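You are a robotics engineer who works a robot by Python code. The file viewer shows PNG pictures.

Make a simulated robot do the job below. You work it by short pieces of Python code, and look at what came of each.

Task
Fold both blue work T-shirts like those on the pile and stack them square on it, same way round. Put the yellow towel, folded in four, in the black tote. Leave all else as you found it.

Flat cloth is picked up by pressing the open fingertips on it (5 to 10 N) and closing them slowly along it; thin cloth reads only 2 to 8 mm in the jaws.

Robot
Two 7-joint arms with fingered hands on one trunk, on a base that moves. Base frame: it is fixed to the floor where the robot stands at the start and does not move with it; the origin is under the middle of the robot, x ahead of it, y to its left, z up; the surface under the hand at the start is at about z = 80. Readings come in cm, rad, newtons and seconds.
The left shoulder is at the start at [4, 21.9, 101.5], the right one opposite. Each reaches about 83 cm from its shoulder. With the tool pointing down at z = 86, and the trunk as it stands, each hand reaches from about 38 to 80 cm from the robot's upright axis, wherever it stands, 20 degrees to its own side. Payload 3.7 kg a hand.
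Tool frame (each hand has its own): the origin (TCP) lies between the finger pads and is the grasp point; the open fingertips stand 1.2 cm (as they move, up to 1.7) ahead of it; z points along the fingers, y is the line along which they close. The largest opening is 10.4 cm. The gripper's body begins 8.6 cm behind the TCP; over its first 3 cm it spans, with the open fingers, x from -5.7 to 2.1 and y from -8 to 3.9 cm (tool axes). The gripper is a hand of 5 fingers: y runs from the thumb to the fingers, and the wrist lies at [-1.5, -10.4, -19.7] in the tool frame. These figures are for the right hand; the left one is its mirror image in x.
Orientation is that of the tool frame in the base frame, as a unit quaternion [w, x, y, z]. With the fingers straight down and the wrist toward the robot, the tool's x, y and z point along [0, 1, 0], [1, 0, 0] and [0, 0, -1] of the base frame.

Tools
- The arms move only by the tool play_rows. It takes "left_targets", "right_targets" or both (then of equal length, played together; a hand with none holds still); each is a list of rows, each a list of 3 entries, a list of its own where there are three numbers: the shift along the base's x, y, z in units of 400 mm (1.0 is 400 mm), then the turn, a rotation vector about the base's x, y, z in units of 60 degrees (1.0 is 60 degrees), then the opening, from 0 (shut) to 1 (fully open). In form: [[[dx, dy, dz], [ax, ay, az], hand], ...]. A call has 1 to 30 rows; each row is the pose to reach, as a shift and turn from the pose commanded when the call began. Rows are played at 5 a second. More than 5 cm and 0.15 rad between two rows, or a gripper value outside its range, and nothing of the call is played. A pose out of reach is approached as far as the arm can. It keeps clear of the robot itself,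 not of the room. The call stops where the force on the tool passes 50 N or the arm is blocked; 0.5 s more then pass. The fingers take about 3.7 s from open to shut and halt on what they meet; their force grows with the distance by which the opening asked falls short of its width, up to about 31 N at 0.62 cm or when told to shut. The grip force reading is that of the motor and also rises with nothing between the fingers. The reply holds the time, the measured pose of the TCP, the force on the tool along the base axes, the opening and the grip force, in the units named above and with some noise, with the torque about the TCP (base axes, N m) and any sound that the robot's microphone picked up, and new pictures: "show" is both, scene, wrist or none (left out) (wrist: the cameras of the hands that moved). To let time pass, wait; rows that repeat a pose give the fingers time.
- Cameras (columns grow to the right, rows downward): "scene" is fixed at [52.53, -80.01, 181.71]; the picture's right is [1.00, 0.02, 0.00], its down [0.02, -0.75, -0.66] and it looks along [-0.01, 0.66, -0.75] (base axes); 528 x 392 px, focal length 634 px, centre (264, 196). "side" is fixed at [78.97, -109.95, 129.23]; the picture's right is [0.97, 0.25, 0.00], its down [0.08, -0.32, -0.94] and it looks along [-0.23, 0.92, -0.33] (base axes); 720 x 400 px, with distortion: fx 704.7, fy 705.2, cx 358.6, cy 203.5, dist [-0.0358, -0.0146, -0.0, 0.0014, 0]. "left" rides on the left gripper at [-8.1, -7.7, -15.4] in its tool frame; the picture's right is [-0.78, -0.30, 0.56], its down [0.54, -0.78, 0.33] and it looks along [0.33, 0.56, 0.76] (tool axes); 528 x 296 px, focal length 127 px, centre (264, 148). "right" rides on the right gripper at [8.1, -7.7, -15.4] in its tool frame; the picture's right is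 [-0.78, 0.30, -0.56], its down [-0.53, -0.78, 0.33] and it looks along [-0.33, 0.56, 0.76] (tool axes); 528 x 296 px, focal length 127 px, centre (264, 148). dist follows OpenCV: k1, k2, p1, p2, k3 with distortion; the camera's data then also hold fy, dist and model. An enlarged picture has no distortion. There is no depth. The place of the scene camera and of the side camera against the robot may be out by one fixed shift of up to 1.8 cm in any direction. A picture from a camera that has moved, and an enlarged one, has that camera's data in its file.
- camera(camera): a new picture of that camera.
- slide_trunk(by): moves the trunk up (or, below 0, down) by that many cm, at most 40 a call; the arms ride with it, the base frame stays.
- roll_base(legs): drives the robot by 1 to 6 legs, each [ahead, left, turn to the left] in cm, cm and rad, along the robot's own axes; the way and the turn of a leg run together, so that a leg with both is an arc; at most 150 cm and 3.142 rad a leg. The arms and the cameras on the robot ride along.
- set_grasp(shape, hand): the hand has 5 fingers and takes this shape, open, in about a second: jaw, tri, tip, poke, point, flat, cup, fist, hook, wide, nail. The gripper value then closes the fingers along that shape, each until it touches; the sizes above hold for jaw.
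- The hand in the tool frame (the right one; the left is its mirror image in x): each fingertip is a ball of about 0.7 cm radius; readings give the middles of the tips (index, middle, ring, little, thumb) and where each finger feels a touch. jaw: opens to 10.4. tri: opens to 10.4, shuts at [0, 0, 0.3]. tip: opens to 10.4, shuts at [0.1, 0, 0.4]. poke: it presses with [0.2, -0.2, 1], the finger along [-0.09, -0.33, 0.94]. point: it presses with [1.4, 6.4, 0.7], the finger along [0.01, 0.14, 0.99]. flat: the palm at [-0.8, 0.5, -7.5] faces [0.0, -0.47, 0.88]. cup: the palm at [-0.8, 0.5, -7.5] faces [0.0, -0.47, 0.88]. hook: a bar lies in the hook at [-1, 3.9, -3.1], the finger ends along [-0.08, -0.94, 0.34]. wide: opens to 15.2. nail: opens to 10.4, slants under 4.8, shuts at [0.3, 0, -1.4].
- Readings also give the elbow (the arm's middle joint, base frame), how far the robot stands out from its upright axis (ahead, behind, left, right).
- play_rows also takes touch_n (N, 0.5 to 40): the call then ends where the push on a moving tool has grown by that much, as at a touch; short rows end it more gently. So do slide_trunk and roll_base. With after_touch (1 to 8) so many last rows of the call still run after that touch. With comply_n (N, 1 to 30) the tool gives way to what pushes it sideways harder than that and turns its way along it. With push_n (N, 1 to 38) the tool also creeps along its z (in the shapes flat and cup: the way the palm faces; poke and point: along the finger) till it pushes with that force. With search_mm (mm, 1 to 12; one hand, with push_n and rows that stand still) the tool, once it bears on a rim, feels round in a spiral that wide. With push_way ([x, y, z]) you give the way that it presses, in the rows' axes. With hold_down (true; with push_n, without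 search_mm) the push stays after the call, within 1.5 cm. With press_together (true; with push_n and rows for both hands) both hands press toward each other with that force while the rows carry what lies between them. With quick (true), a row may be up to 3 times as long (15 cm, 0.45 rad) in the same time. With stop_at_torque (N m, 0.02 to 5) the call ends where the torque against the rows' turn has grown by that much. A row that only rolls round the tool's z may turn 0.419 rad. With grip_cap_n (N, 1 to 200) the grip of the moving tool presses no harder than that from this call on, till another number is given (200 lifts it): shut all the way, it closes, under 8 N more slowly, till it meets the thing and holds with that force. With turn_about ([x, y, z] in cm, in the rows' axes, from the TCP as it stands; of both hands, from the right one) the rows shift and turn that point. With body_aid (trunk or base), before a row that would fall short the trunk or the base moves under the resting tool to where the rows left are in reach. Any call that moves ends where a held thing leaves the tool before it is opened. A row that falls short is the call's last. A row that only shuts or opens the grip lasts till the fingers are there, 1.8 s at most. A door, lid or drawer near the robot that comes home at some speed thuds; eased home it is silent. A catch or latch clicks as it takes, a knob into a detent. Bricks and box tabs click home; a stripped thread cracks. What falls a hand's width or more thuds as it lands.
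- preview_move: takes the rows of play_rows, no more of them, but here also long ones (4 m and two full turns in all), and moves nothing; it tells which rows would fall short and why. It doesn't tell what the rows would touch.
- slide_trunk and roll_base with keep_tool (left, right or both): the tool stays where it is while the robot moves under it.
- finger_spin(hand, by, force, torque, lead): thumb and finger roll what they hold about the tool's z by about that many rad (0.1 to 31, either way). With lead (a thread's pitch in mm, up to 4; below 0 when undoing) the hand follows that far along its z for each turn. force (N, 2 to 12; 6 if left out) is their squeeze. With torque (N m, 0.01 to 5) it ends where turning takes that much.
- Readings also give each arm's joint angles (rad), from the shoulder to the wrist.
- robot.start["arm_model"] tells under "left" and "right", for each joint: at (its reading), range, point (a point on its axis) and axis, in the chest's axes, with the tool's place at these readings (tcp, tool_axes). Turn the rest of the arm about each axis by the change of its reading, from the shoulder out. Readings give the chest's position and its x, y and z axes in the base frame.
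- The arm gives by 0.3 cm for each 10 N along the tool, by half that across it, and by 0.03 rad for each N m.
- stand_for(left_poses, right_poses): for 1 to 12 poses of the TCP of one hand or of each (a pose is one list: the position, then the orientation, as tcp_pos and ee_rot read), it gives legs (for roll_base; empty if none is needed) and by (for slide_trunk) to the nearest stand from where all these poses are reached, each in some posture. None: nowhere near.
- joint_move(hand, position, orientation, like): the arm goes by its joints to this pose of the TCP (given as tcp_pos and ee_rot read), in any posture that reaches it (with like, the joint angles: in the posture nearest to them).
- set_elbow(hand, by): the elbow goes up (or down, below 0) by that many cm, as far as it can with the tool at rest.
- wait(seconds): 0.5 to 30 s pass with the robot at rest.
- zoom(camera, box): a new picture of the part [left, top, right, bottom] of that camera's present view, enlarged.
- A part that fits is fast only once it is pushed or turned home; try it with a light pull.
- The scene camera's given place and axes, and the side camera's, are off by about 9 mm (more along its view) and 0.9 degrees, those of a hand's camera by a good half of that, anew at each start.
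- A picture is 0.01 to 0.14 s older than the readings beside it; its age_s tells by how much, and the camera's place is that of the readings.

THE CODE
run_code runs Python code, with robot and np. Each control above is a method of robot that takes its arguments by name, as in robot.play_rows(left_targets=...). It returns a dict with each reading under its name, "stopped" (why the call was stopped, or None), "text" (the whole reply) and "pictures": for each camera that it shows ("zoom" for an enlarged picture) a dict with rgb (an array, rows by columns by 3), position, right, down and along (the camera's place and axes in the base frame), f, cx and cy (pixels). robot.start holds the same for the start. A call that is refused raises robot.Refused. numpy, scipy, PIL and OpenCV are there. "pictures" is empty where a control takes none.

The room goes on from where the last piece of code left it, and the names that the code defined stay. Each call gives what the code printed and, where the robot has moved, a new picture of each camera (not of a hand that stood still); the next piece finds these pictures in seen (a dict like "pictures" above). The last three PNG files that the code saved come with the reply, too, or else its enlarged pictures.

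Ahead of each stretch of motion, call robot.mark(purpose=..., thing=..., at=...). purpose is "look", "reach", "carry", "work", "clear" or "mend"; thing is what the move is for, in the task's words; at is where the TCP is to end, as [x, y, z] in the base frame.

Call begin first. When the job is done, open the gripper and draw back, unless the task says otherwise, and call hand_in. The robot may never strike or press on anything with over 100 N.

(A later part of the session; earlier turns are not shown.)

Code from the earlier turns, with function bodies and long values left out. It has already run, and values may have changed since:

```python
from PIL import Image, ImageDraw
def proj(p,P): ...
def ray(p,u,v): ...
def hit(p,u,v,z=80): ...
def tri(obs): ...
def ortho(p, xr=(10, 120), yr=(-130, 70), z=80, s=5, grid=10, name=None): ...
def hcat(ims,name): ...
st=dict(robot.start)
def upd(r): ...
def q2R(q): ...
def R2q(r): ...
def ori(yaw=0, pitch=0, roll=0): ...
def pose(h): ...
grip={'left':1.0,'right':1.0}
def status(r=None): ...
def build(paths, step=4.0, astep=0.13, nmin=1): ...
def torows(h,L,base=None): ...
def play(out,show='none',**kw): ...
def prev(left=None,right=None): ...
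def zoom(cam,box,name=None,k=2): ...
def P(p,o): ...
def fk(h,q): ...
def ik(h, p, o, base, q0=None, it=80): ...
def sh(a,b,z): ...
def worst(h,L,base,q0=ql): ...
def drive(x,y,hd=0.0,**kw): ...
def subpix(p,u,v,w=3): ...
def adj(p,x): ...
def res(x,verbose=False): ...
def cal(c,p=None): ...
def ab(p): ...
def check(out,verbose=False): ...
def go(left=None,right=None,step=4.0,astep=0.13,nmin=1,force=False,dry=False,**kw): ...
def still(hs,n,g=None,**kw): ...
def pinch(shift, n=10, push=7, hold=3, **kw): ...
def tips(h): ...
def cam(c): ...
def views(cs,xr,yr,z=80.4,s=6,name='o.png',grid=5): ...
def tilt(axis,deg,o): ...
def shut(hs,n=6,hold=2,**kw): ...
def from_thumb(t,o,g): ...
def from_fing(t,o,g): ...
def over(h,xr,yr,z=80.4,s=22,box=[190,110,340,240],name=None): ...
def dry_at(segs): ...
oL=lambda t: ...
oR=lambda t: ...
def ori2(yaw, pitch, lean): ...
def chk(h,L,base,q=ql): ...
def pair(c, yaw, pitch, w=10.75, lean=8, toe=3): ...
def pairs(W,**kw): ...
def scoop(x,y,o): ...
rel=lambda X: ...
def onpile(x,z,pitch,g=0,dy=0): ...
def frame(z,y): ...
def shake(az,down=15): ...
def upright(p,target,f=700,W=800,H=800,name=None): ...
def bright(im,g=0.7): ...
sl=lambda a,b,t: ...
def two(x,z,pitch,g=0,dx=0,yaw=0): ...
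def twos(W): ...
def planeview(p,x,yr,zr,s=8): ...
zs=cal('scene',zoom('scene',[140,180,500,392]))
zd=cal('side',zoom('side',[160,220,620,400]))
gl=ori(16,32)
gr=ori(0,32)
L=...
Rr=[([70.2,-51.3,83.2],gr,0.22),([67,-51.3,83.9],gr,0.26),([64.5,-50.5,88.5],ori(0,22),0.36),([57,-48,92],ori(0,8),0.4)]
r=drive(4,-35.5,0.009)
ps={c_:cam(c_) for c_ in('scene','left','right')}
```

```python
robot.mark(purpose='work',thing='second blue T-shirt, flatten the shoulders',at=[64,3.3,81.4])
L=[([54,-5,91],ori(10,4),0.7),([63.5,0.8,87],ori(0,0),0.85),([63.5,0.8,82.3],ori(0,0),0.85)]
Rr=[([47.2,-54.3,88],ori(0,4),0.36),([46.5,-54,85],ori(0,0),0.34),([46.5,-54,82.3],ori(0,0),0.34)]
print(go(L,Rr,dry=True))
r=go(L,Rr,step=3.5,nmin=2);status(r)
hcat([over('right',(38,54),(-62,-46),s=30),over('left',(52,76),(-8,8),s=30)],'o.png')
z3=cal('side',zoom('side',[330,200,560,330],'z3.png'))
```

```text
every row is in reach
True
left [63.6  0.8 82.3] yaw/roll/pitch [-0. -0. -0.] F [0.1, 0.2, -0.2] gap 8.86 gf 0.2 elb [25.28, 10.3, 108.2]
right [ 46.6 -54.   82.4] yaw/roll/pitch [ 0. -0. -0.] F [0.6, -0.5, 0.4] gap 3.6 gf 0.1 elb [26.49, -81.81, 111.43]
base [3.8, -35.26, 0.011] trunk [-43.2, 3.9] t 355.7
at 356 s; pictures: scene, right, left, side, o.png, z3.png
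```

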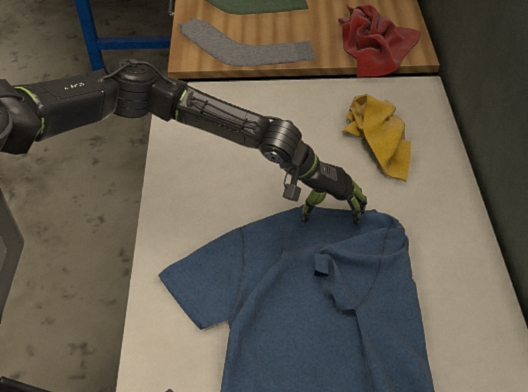

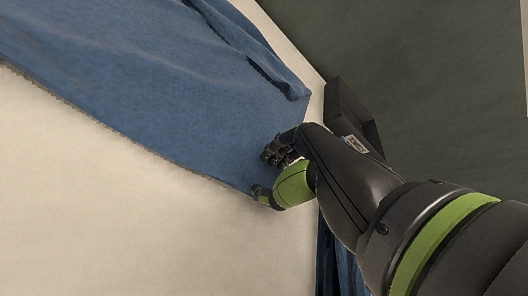

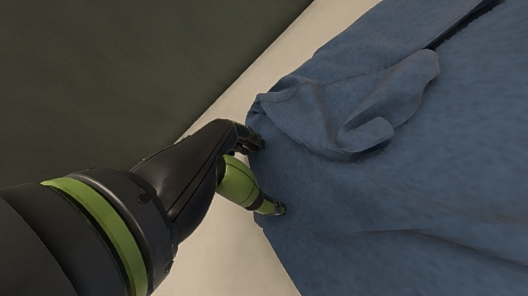

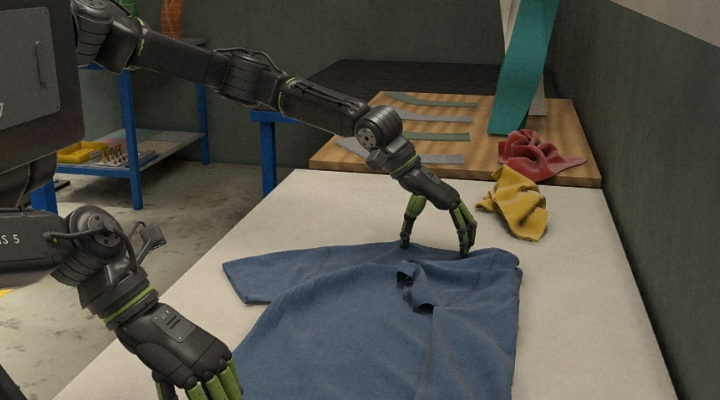

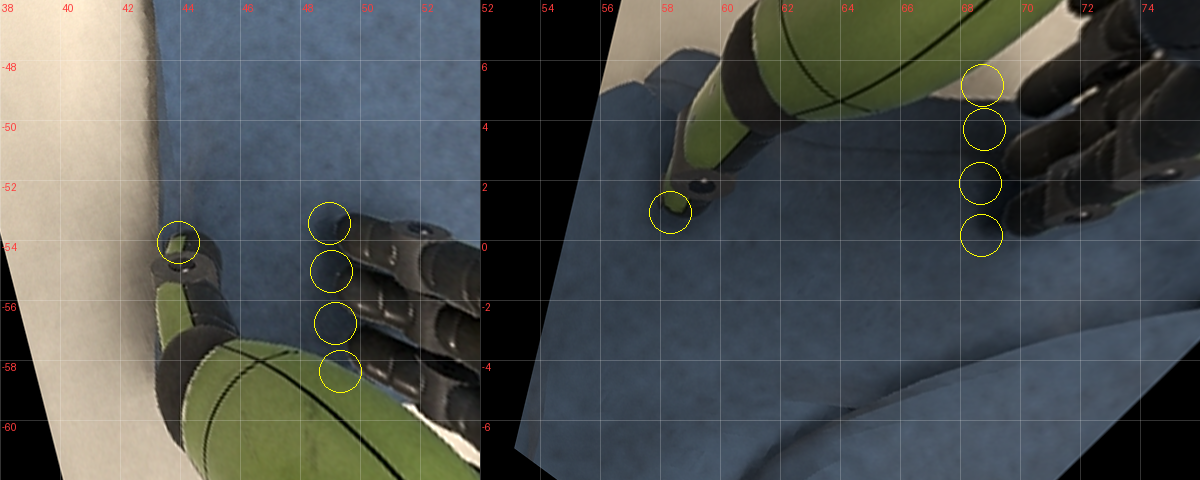

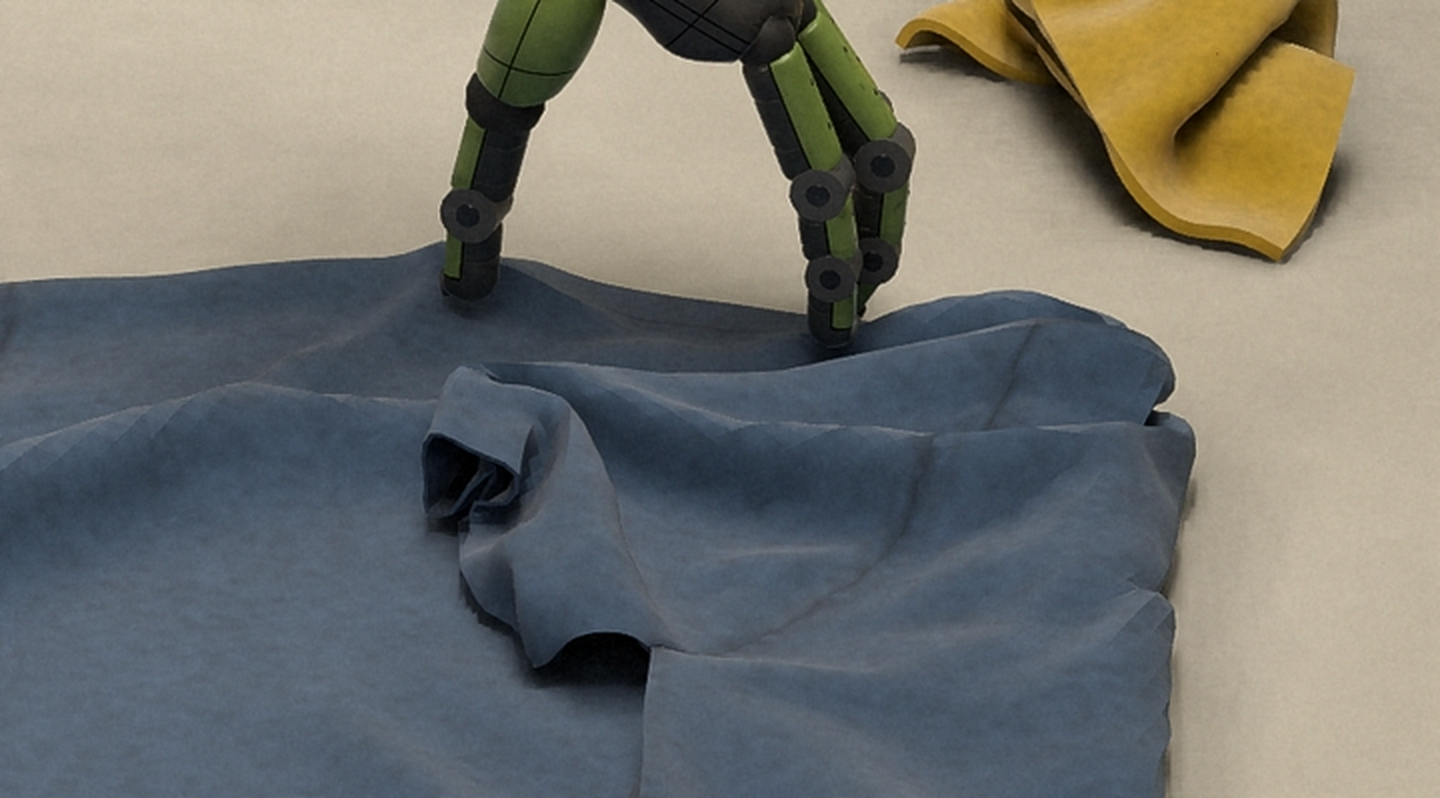

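```python
r=still(['left','right'],5,push_n=3.5);status(r)
pL,oL_=pose('left');pR,oR_=pose('right')
r=play({'left':[(pL+[0,2.8*k/6,0],oL_,grip['left']) for k in range(1,7)],'right':[(pR,oR_,grip['right'])]*6},push_n=3.5);status(r)
z3=cal('side',zoom('side',[200,200,560,400],'z3.png'))
z1=cal('scene',zoom('scene',[140,180,460,392],'z1.png'))
```

```text
left [63.6  0.9 81.6] yaw/roll/pitch [-0. -0. -0.] F [0.1, 0.1, -0.1] gap 8.86 gf 0.0 elb [25.31, 10.1, 107.91]
right [ 46.6 -54.   81.8] yaw/roll/pitch [ 0. -0. -0.] F [0.2, -0.5, 0.8] gap 3.57 gf 0.0 elb [26.5, -81.71, 111.1]
base [3.8, -35.26, 0.011] trunk [-43.2, 3.9] t 357.0
left [63.6  3.5 81.1] yaw/roll/pitch [ 0. -0.  0.] F [0.3, -1.5, 3.3] gap 8.86 gf 0.0 elb [25.0, 10.38, 107.88]
right [ 46.6 -54.   81.4] yaw/roll/pitch [ 0.  0. -0.] F [0.8, 0.3, 3.0] gap 3.57 gf 0.1 elb [26.48, -81.6, 110.91]
base [3.8, -35.26, 0.011] trunk [-43.2, 3.9] t 358.7
at 360 s; pictures: scene, right, left, side, z3.png, z1.png
```

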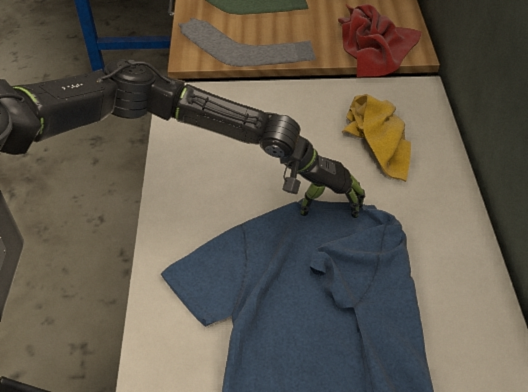

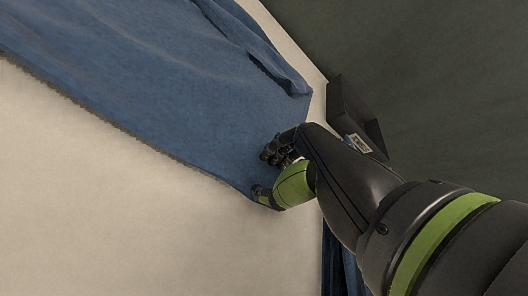

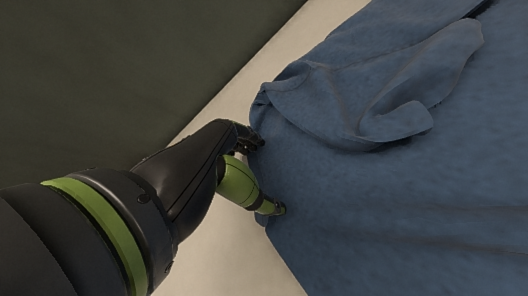

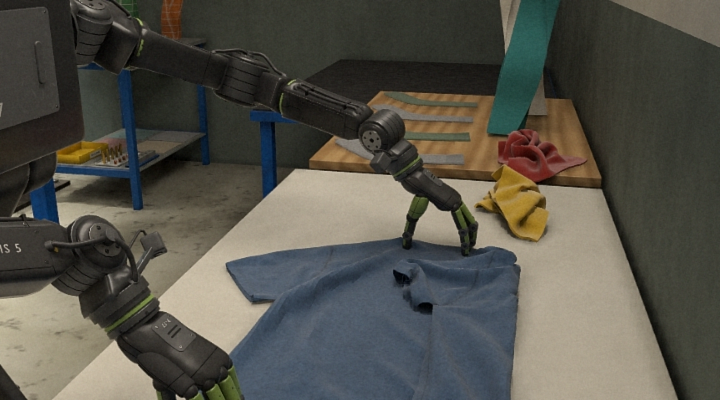

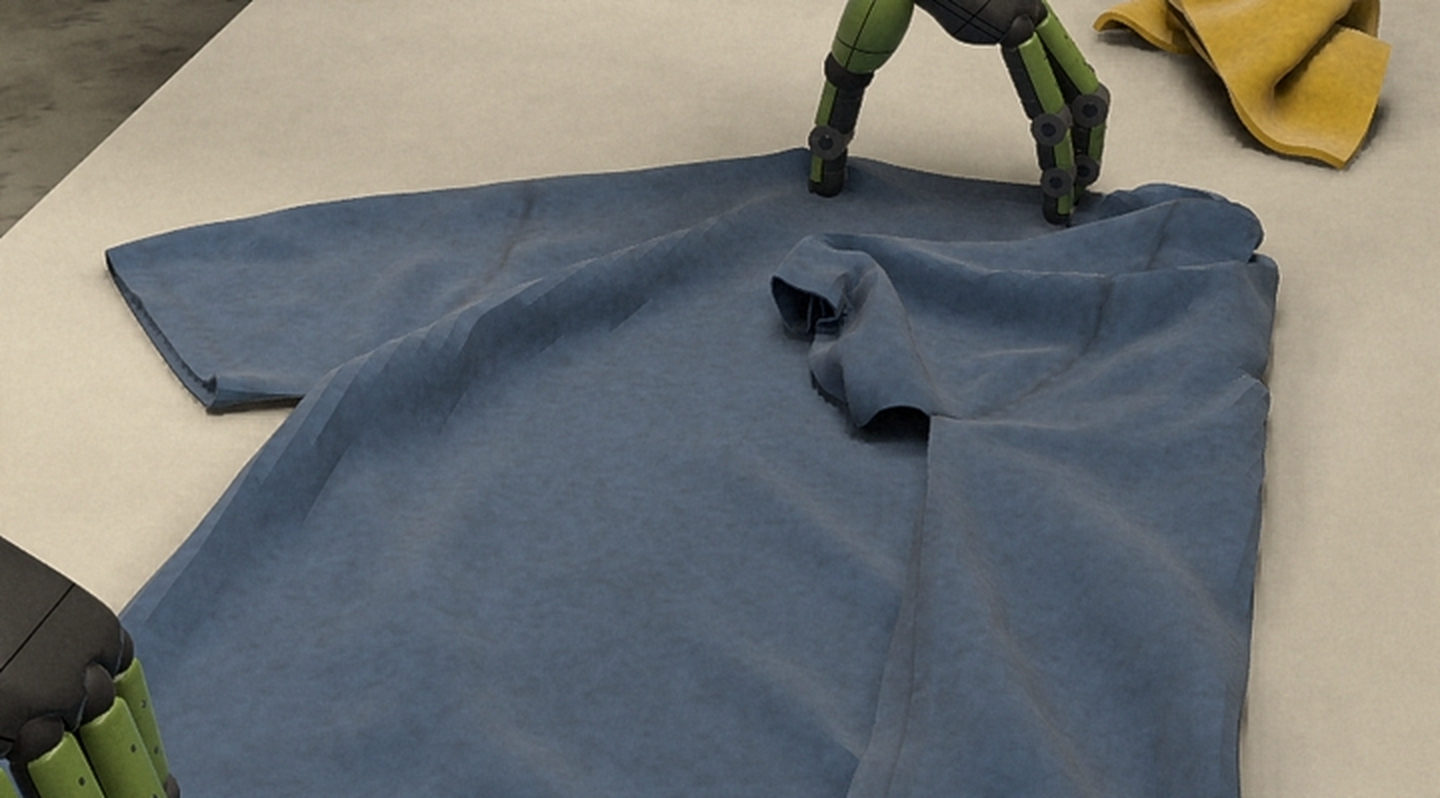

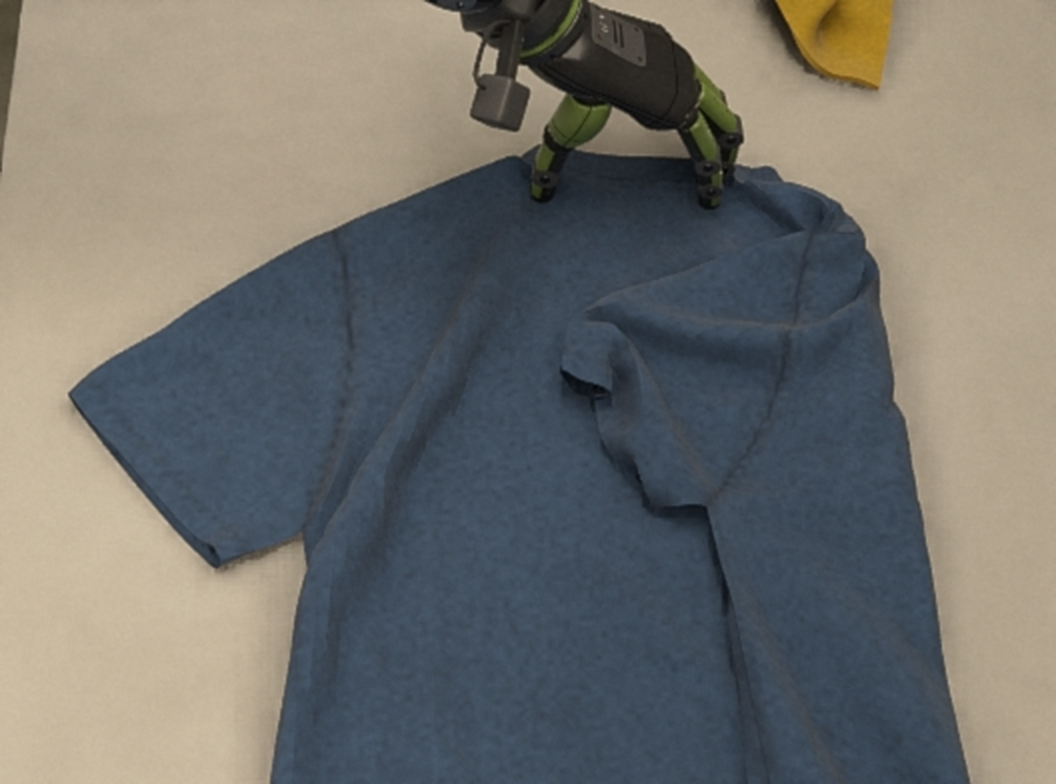

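```python
tip=hit(z1,70/2,395/2,80.8);low=hit(z1,217/2,567/2,80.6);arm=hit(z1,305/2,530/2,81);print(tip,low,arm)
print([np.round(hit(z1,u/2,v/2,z),1) for u,v,z in((530,150,81),(775,170,81),(878,270,81.5),(900,410,81.5),(968,780,81.5),(272,780,80.8))])
d=(low-tip);d[2]=0;d/=np.linalg.norm(d);n=np.array([-d[1],d[0],0]);yw=np.degrees(np.arctan2(n[1],n[0]));print(yw)
e=tip+5.3*d;gl=ori(yw-3,0);tg=from_thumb(np.r_[(e+0.8*n)[:2],82],gl,0.36);print(tg)
robot.mark(purpose='reach',thing='second blue T-shirt, near cuff',at=[float(tg[0]),float(tg[1]),81.3])
L=[([63.4,3.4,85],ori(0,0),0.8),([55,-1,88],ori(10,0),0.6),([40,-11,87],ori(yw-8,0),0.38),(np.r_[tg[:2],84],gl,0.36),(np.r_[tg[:2],82],gl,0.36)]
print(go(L+[([53,-13,98],ori(0,-10),0),([69.5,-12.5,85],ori(-20,-15),0)],None,dry=True))
r=go(L,None,step=4,nmin=1);status(r)
hcat([over('right',(38,54),(-62,-46),s=30),over('left',(28,44),(-22,-6),s=30)],'o.png')
```

```text
[ 30.45592244 -11.8279082   80.8       ] [ 39.83758304 -22.93328041  80.6       ] [ 44.57966753 -20.82046869  81.        ]
[array([57.7,  7. , 81. ]), array([73.1,  5.4, 81. ]), array([78.4, -2.9, 81.5]), array([ 78.3, -13. ,  81.5]), array([ 78.6, -35.2,  81.5]), array([ 43.6, -35.2,  80.8])]
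40.19064848854663
[ 36.57606868 -13.77540105  82.3       ]
every row is in reach
True
left [ 36.5 -13.7  81.8] yaw/roll/pitch [37.  0. -0.] F [0.1, 0.2, -0.1] gap 3.78 gf 0.1 elb [20.3, 9.68, 101.9]
right [ 46.6 -54.   81.4] yaw/roll/pitch [ 0. -0. -0.] F [0.9, -0.1, 3.9] gap 3.33 gf 0.0 elb [26.48, -81.6, 110.91]
base [3.8, -35.26, 0.011] trunk [-43.2, 3.9] t 362.4
at 362 s; pictures: scene, right, left, side, o.png
```

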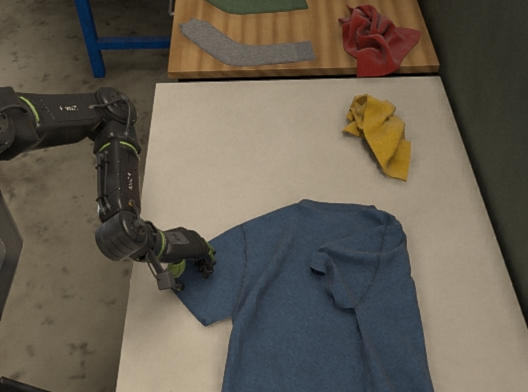

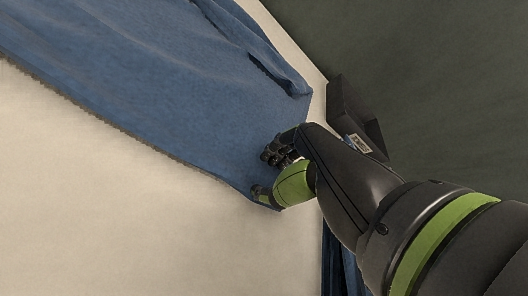

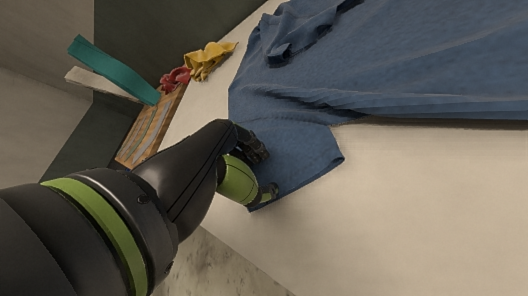

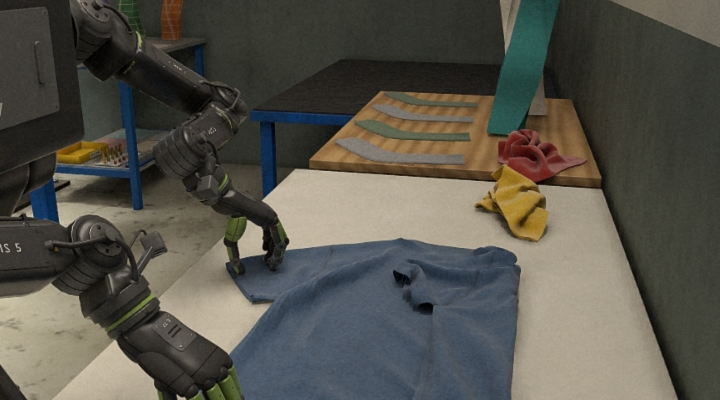

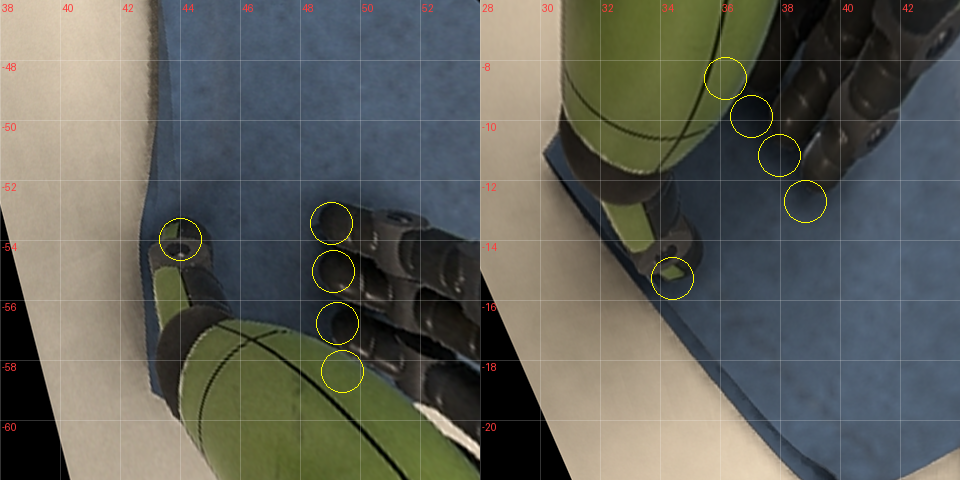

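```python
r=still(['left','right'],6,push_n=6);status(r)
r=pinch({'left':1.2,'right':1.2},n=8,hold=4,push=5,grip_cap_n=11);status(r)
print(st['left_fingertips'],st['right_fingertips'])
robot.mark(purpose='work',thing='second blue T-shirt, fold near side in',at=[69,-13,85])
pL,oL_=pose('left');pR,oR_=pose('right')
r=go([(pL+[1.0,0.3,4],ori(30,-3),0)],[(pR+[0.6,0,2.5],ori(0,-3),0)],step=1.3);status(r)
c=cal('left',zoom('left',[200,100,440,260]));a=cal('right',zoom('right',[90,100,330,260]))
hcat([bright(c['rgb']),bright(a['rgb'])],'z1.png')
```

```text
left [ 36.6 -13.7  81.3] yaw/roll/pitch [37.  0. -0.] F [-0.2, 0.8, 7.8] gap 3.6 gf 0.0 elb [20.19, 9.71, 101.79]
right [ 46.7 -54.1  81.2] yaw/roll/pitch [ 0.  0. -0.] F [1.5, -0.2, 4.3] gap 2.8 gf 3.6 elb [26.6, -81.51, 110.81]
base [3.8, -35.26, 0.011] trunk [-43.2, 3.9] t 364.1
left [ 37.5 -13.   81.2] yaw/roll/pitch [37.  0. -0.] F [-0.9, -0.1, 4.7] gap 1.08 gf 11.2 elb [20.0, 10.11, 102.19]
right [ 47.7 -54.1  81.2] yaw/roll/pitch [ 0.  0. -0.] F [-0.8, 0.1, 5.5] gap 1.36 gf 10.8 elb [26.9, -81.21, 110.79]
base [3.8, -35.26, 0.011] trunk [-43.2, 3.9] t 366.9
[[-0.58, 0.96, 0.28], [1.15, 1.11, 0.22], [2.67, 0.84, 0.1], [4.16, 0.87, -1.28], [-0.02, -0.59, 0.09]] [[0.52, 1.09, 0.33], [-1.09, 1.16, 0.29], [-2.71, 1.07, -0.02], [-4.16, 1.28, -1.1], [0.11, -0.57, 0.01]]
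left [ 38.5 -12.6  84.9] yaw/roll/pitch [30.  0. -3.] F [0.2, 0.2, -0.4] gap 1.08 gf 11.4 elb [20.29, 11.69, 104.81]
right [ 48.4 -54.1  83.6] yaw/roll/pitch [ 0.  0. -3.] F [0.3, -0.2, 0.3] gap 1.05 gf 11.1 elb [27.41, -81.3, 112.22]
base [3.8, -35.26, 0.011] trunk [-43.2, 3.9] t 368.6
at 369 s; pictures: scene, right, left, side, z1.png
```

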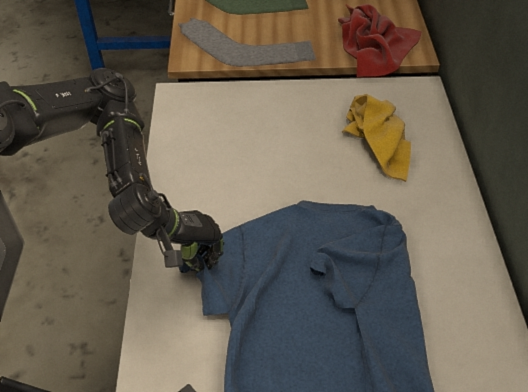

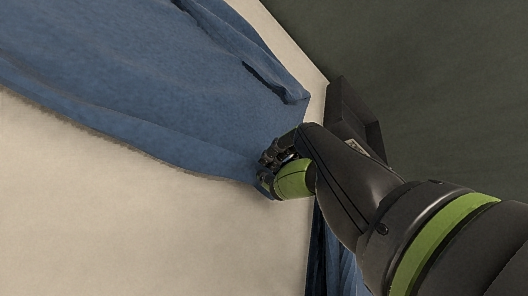

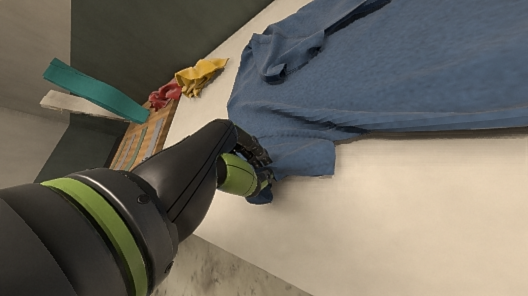

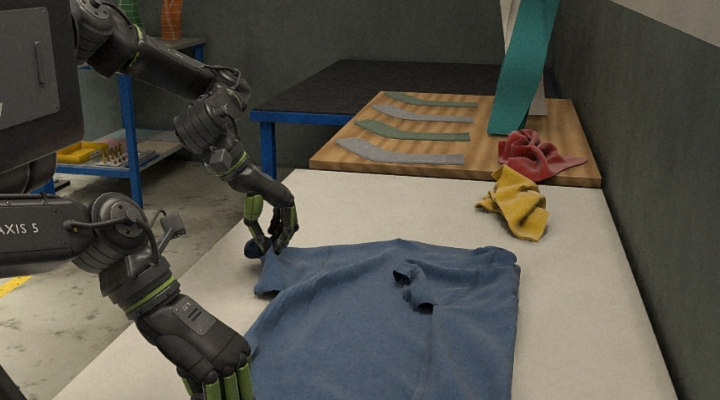

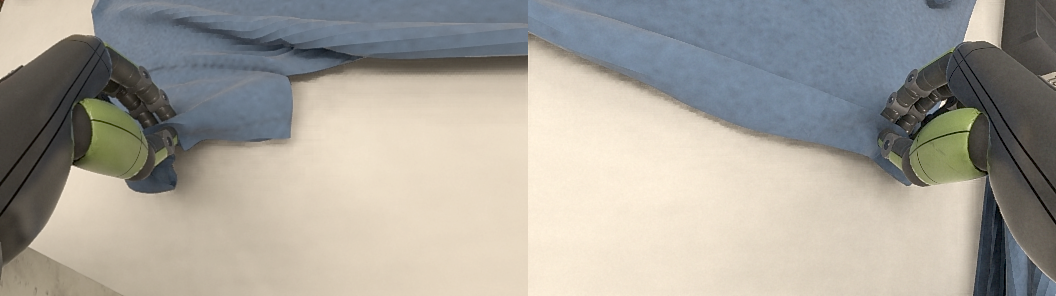

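```python
for pt in (-32,-26,-20):
    L=[([44.5,-12.2,91.5],ori(18,-6),0),([52.5,-12,96],ori(2,-14),0),([61,-12,92],ori(-12,pt*0.8),0),([67.5,-12.2,85.8],ori(-18,pt),0)]
    Rr=[([50.5,-54.2,85.2],ori(0,-10),0),([53.3,-54.3,85.8],ori(0,-22),0),([55.8,-54.4,84.9],ori(0,-34),0),([57.3,-54.4,83.6],ori(0,-42),0)]
    ok=go(L,Rr,dry=True)
    if ok:break
print(pt)
r=go(L,Rr,step=2.2,astep=0.09);status(r)
z3=cal('side',zoom('side',[260,200,560,400],'z3.png'))
z1=cal('scene',zoom('scene',[220,180,460,392],'z1.png'))
c=cal('left',zoom('left',[200,60,528,296]));a=cal('right',zoom('right',[0,60,330,296]))
hcat([bright(c['rgb']),bright(a['rgb'])],'z2.png')
```

```text
left hand would fall short: row 12 (row 12: the arm is stretched; short by 1.7 cm and 0.035 rad; no clear posture reaches the last pose from here; it does with the base 10.0 cm ahead and 0.0 to the left; it does with the tool turned by [0.175, -0.454, -0.192] rad about the base axes; with body_aid the robot looks for a place from which the rows are in reach)
every row is in reach
-26
left [ 67.6 -12.2  85.7] yaw/roll/pitch [-18.  -0. -26.] F [1.2, 0.6, -0.9] gap 1.08 gf 10.9 elb [37.79, -8.02, 111.81]
right [ 57.3 -54.4  83.6] yaw/roll/pitch [ -0.  -0. -42.] F [0.2, -0.4, 0.3] gap 1.05 gf 11.1 elb [36.81, -68.59, 112.5]
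base [3.8, -35.26, 0.011] trunk [-43.2, 3.9] t 373.5
at 374 s; pictures: scene, right, left, side, z3.png, z1.png, z2.png
```

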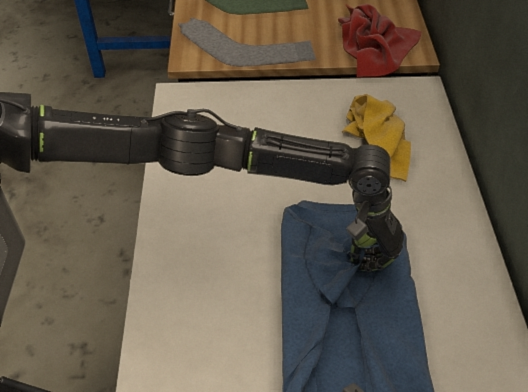

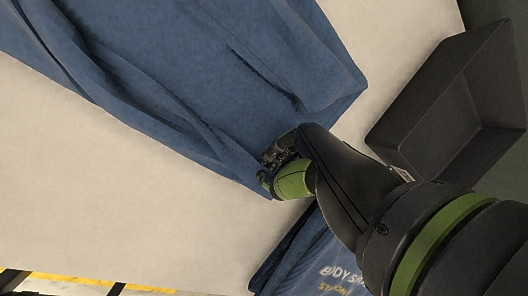

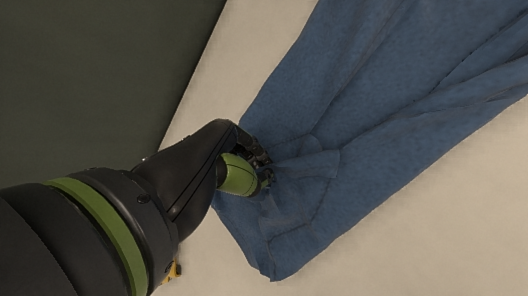

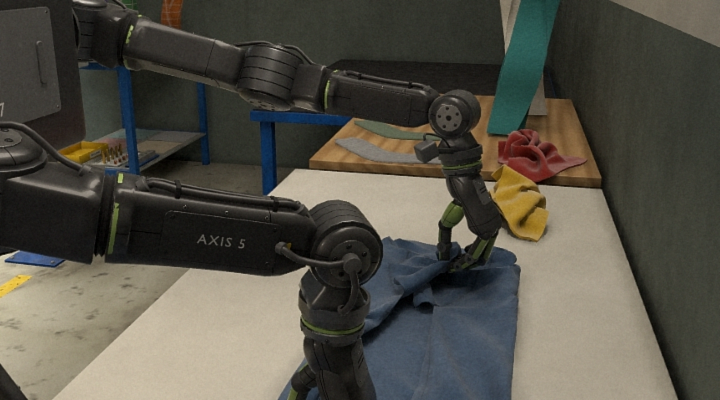

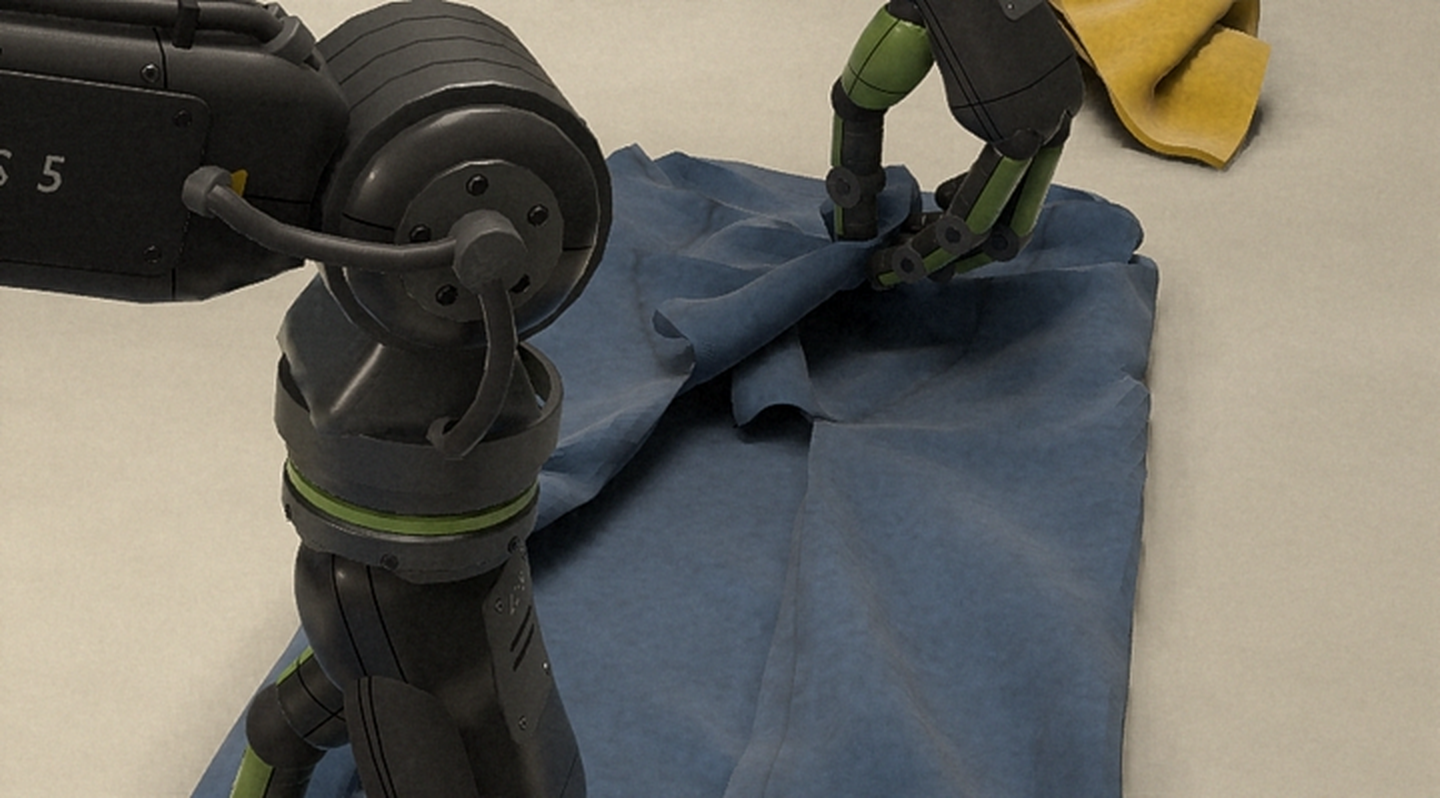

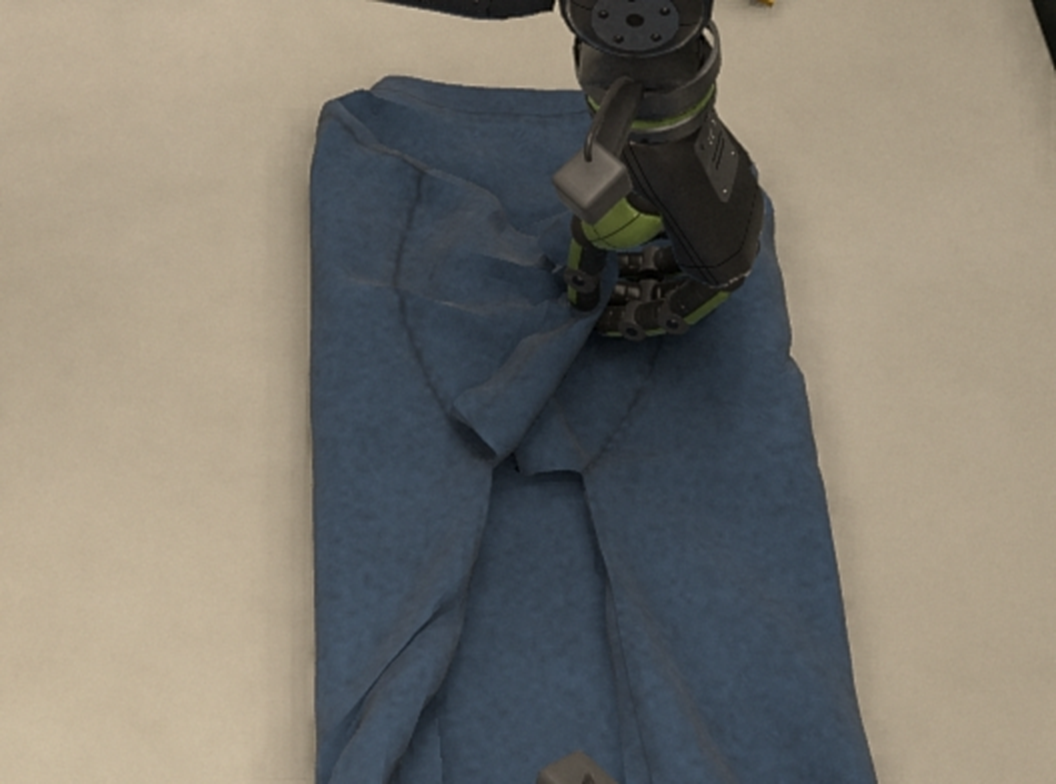

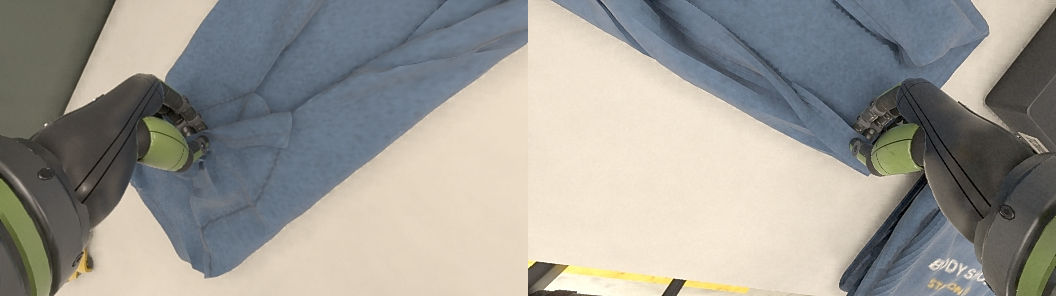

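```python
a=cal('right',zoom('right',[100,60,330,230]));bright(a['rgb']).resize((1056,592),Image.LANCZOS).save('z2.png')
ps={c_:cam(c_) for c_ in('scene','left','right')}
hcat([bright(np.array(ortho(z1,xr=(45,85),yr=(-66,10),z=81.5,s=11,grid=5))),bright(np.array(ortho(ps['right'],xr=(45,85),yr=(-66,10),z=81.5,s=11,grid=5))),bright(np.array(ortho(ps['left'],xr=(45,85),yr=(-66,10),z=81.5,s=11,grid=5)))],'o.png')
```

```text
at 374 s; pictures: z2.png, o.png
```

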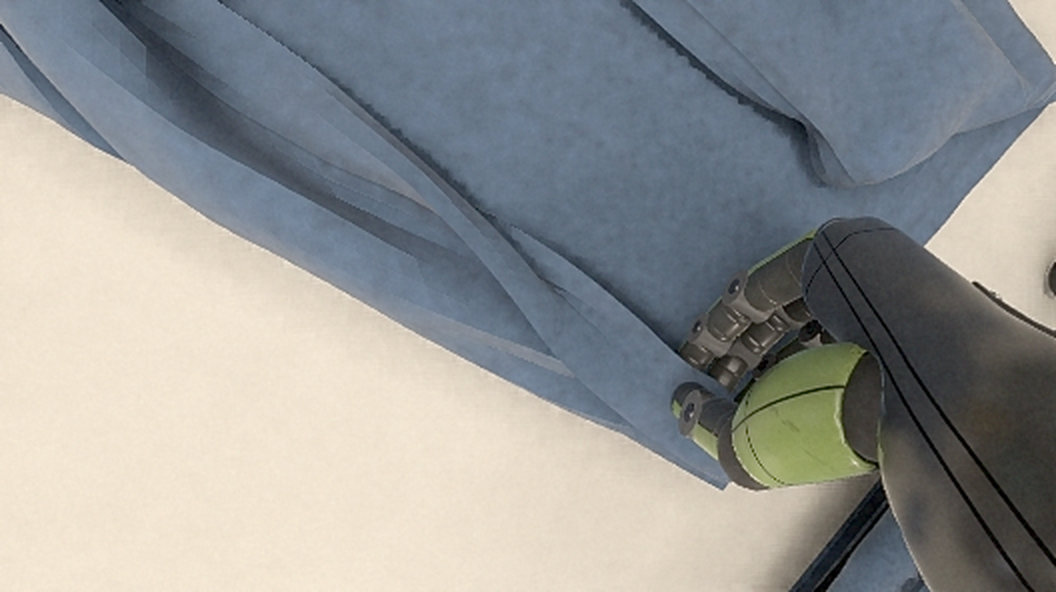

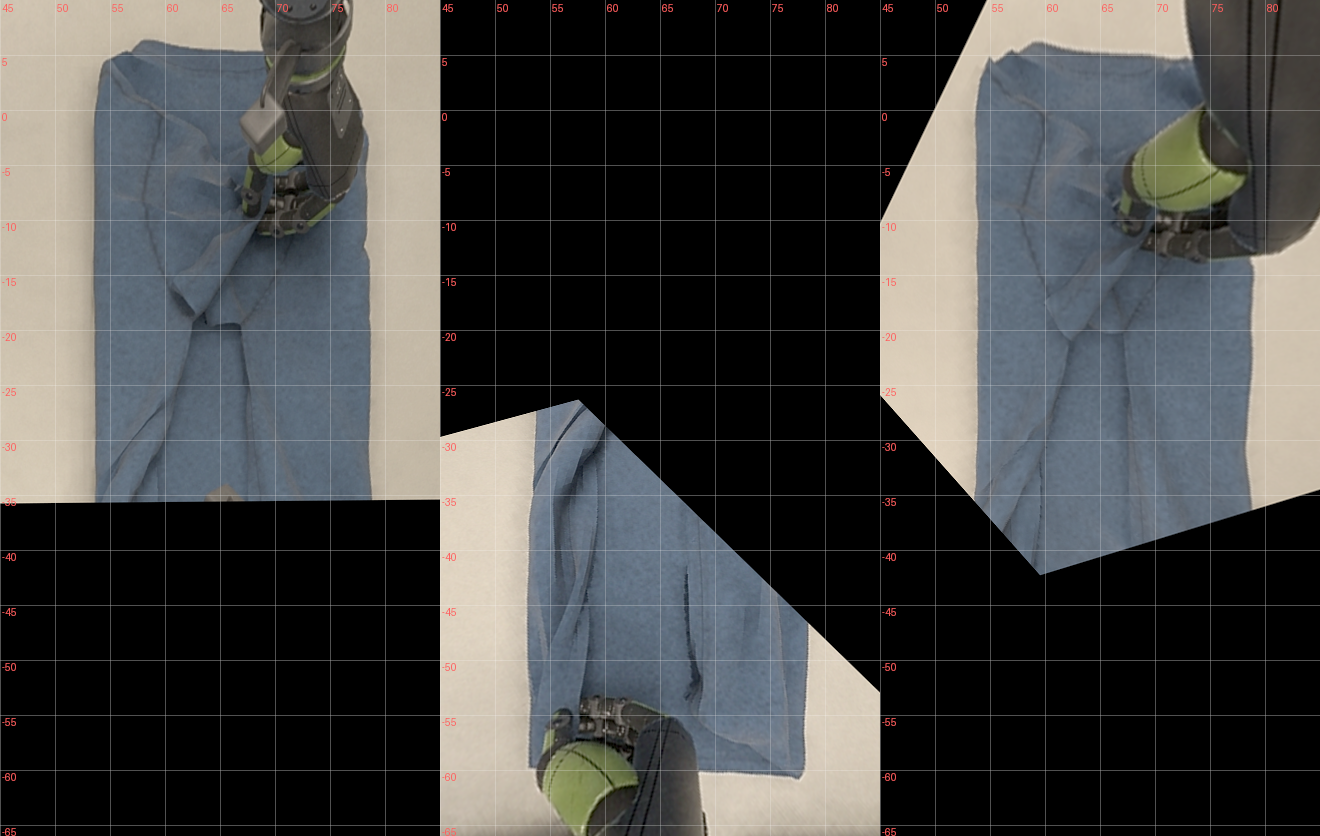

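```python
robot.mark(purpose='clear',thing='second blue T-shirt',at=[70,-13,92])
L=[([68,-12.3,85.3],ori(-18,-22),0),([68.4,-12.4,85.2],ori(-18,-18),0.26),([71.5,-13,85.1],ori(-16,-8),0.3),([74.3,-13.5,85.3],ori(-14,0),0.3),([74,-14,90],ori(-12,4),0.34)]
Rr=[([58,-54.4,83.3],ori(0,-34),0),([58.4,-54.4,83.2],ori(0,-24),0.26),([61.5,-54.4,83.0],ori(0,-12),0.28),([64.5,-54.4,83.1],ori(0,-6),0.28),([65,-54.8,89],ori(0,-6),0.34)]
print(go(L,Rr,dry=True))
r=go(L,Rr,step=1.6,astep=0.09,nmin=2);status(r)
z3=cal('side',zoom('side',[260,200,560,400],'z3.png'))
z1=cal('scene',zoom('scene',[220,180,460,392],'z1.png'))
ps={c_:cam(c_) for c_ in('scene','left','right')}
hcat([bright(np.array(ortho(z1,xr=(45,85),yr=(-66,10),z=81.5,s=11,grid=5))),bright(np.array(ortho(ps['right'],xr=(45,85),yr=(-66,10),z=81.5,s=11,grid=5))),bright(np.array(ortho(ps['left'],xr=(45,85),yr=(-66,10),z=81.5,s=11,grid=5)))],'o.png')
```

```text
every row is in reach
True
left [ 73.9 -14.1  90. ] yaw/roll/pitch [-12.  -0.   4.] F [-0.1, 0.3, -0.3] gap 3.33 gf 0.1 elb [34.61, -0.51, 109.0]
right [ 65.  -54.8  89. ] yaw/roll/pitch [-0.  0. -6.] F [0.6, -0.6, 0.3] gap 3.39 gf 0.0 elb [34.1, -74.81, 115.39]
base [3.8, -35.26, 0.011] trunk [-43.2, 3.9] t 377.6
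at 378 s; pictures: scene, right, left, side, z3.png, z1.png, o.png
```

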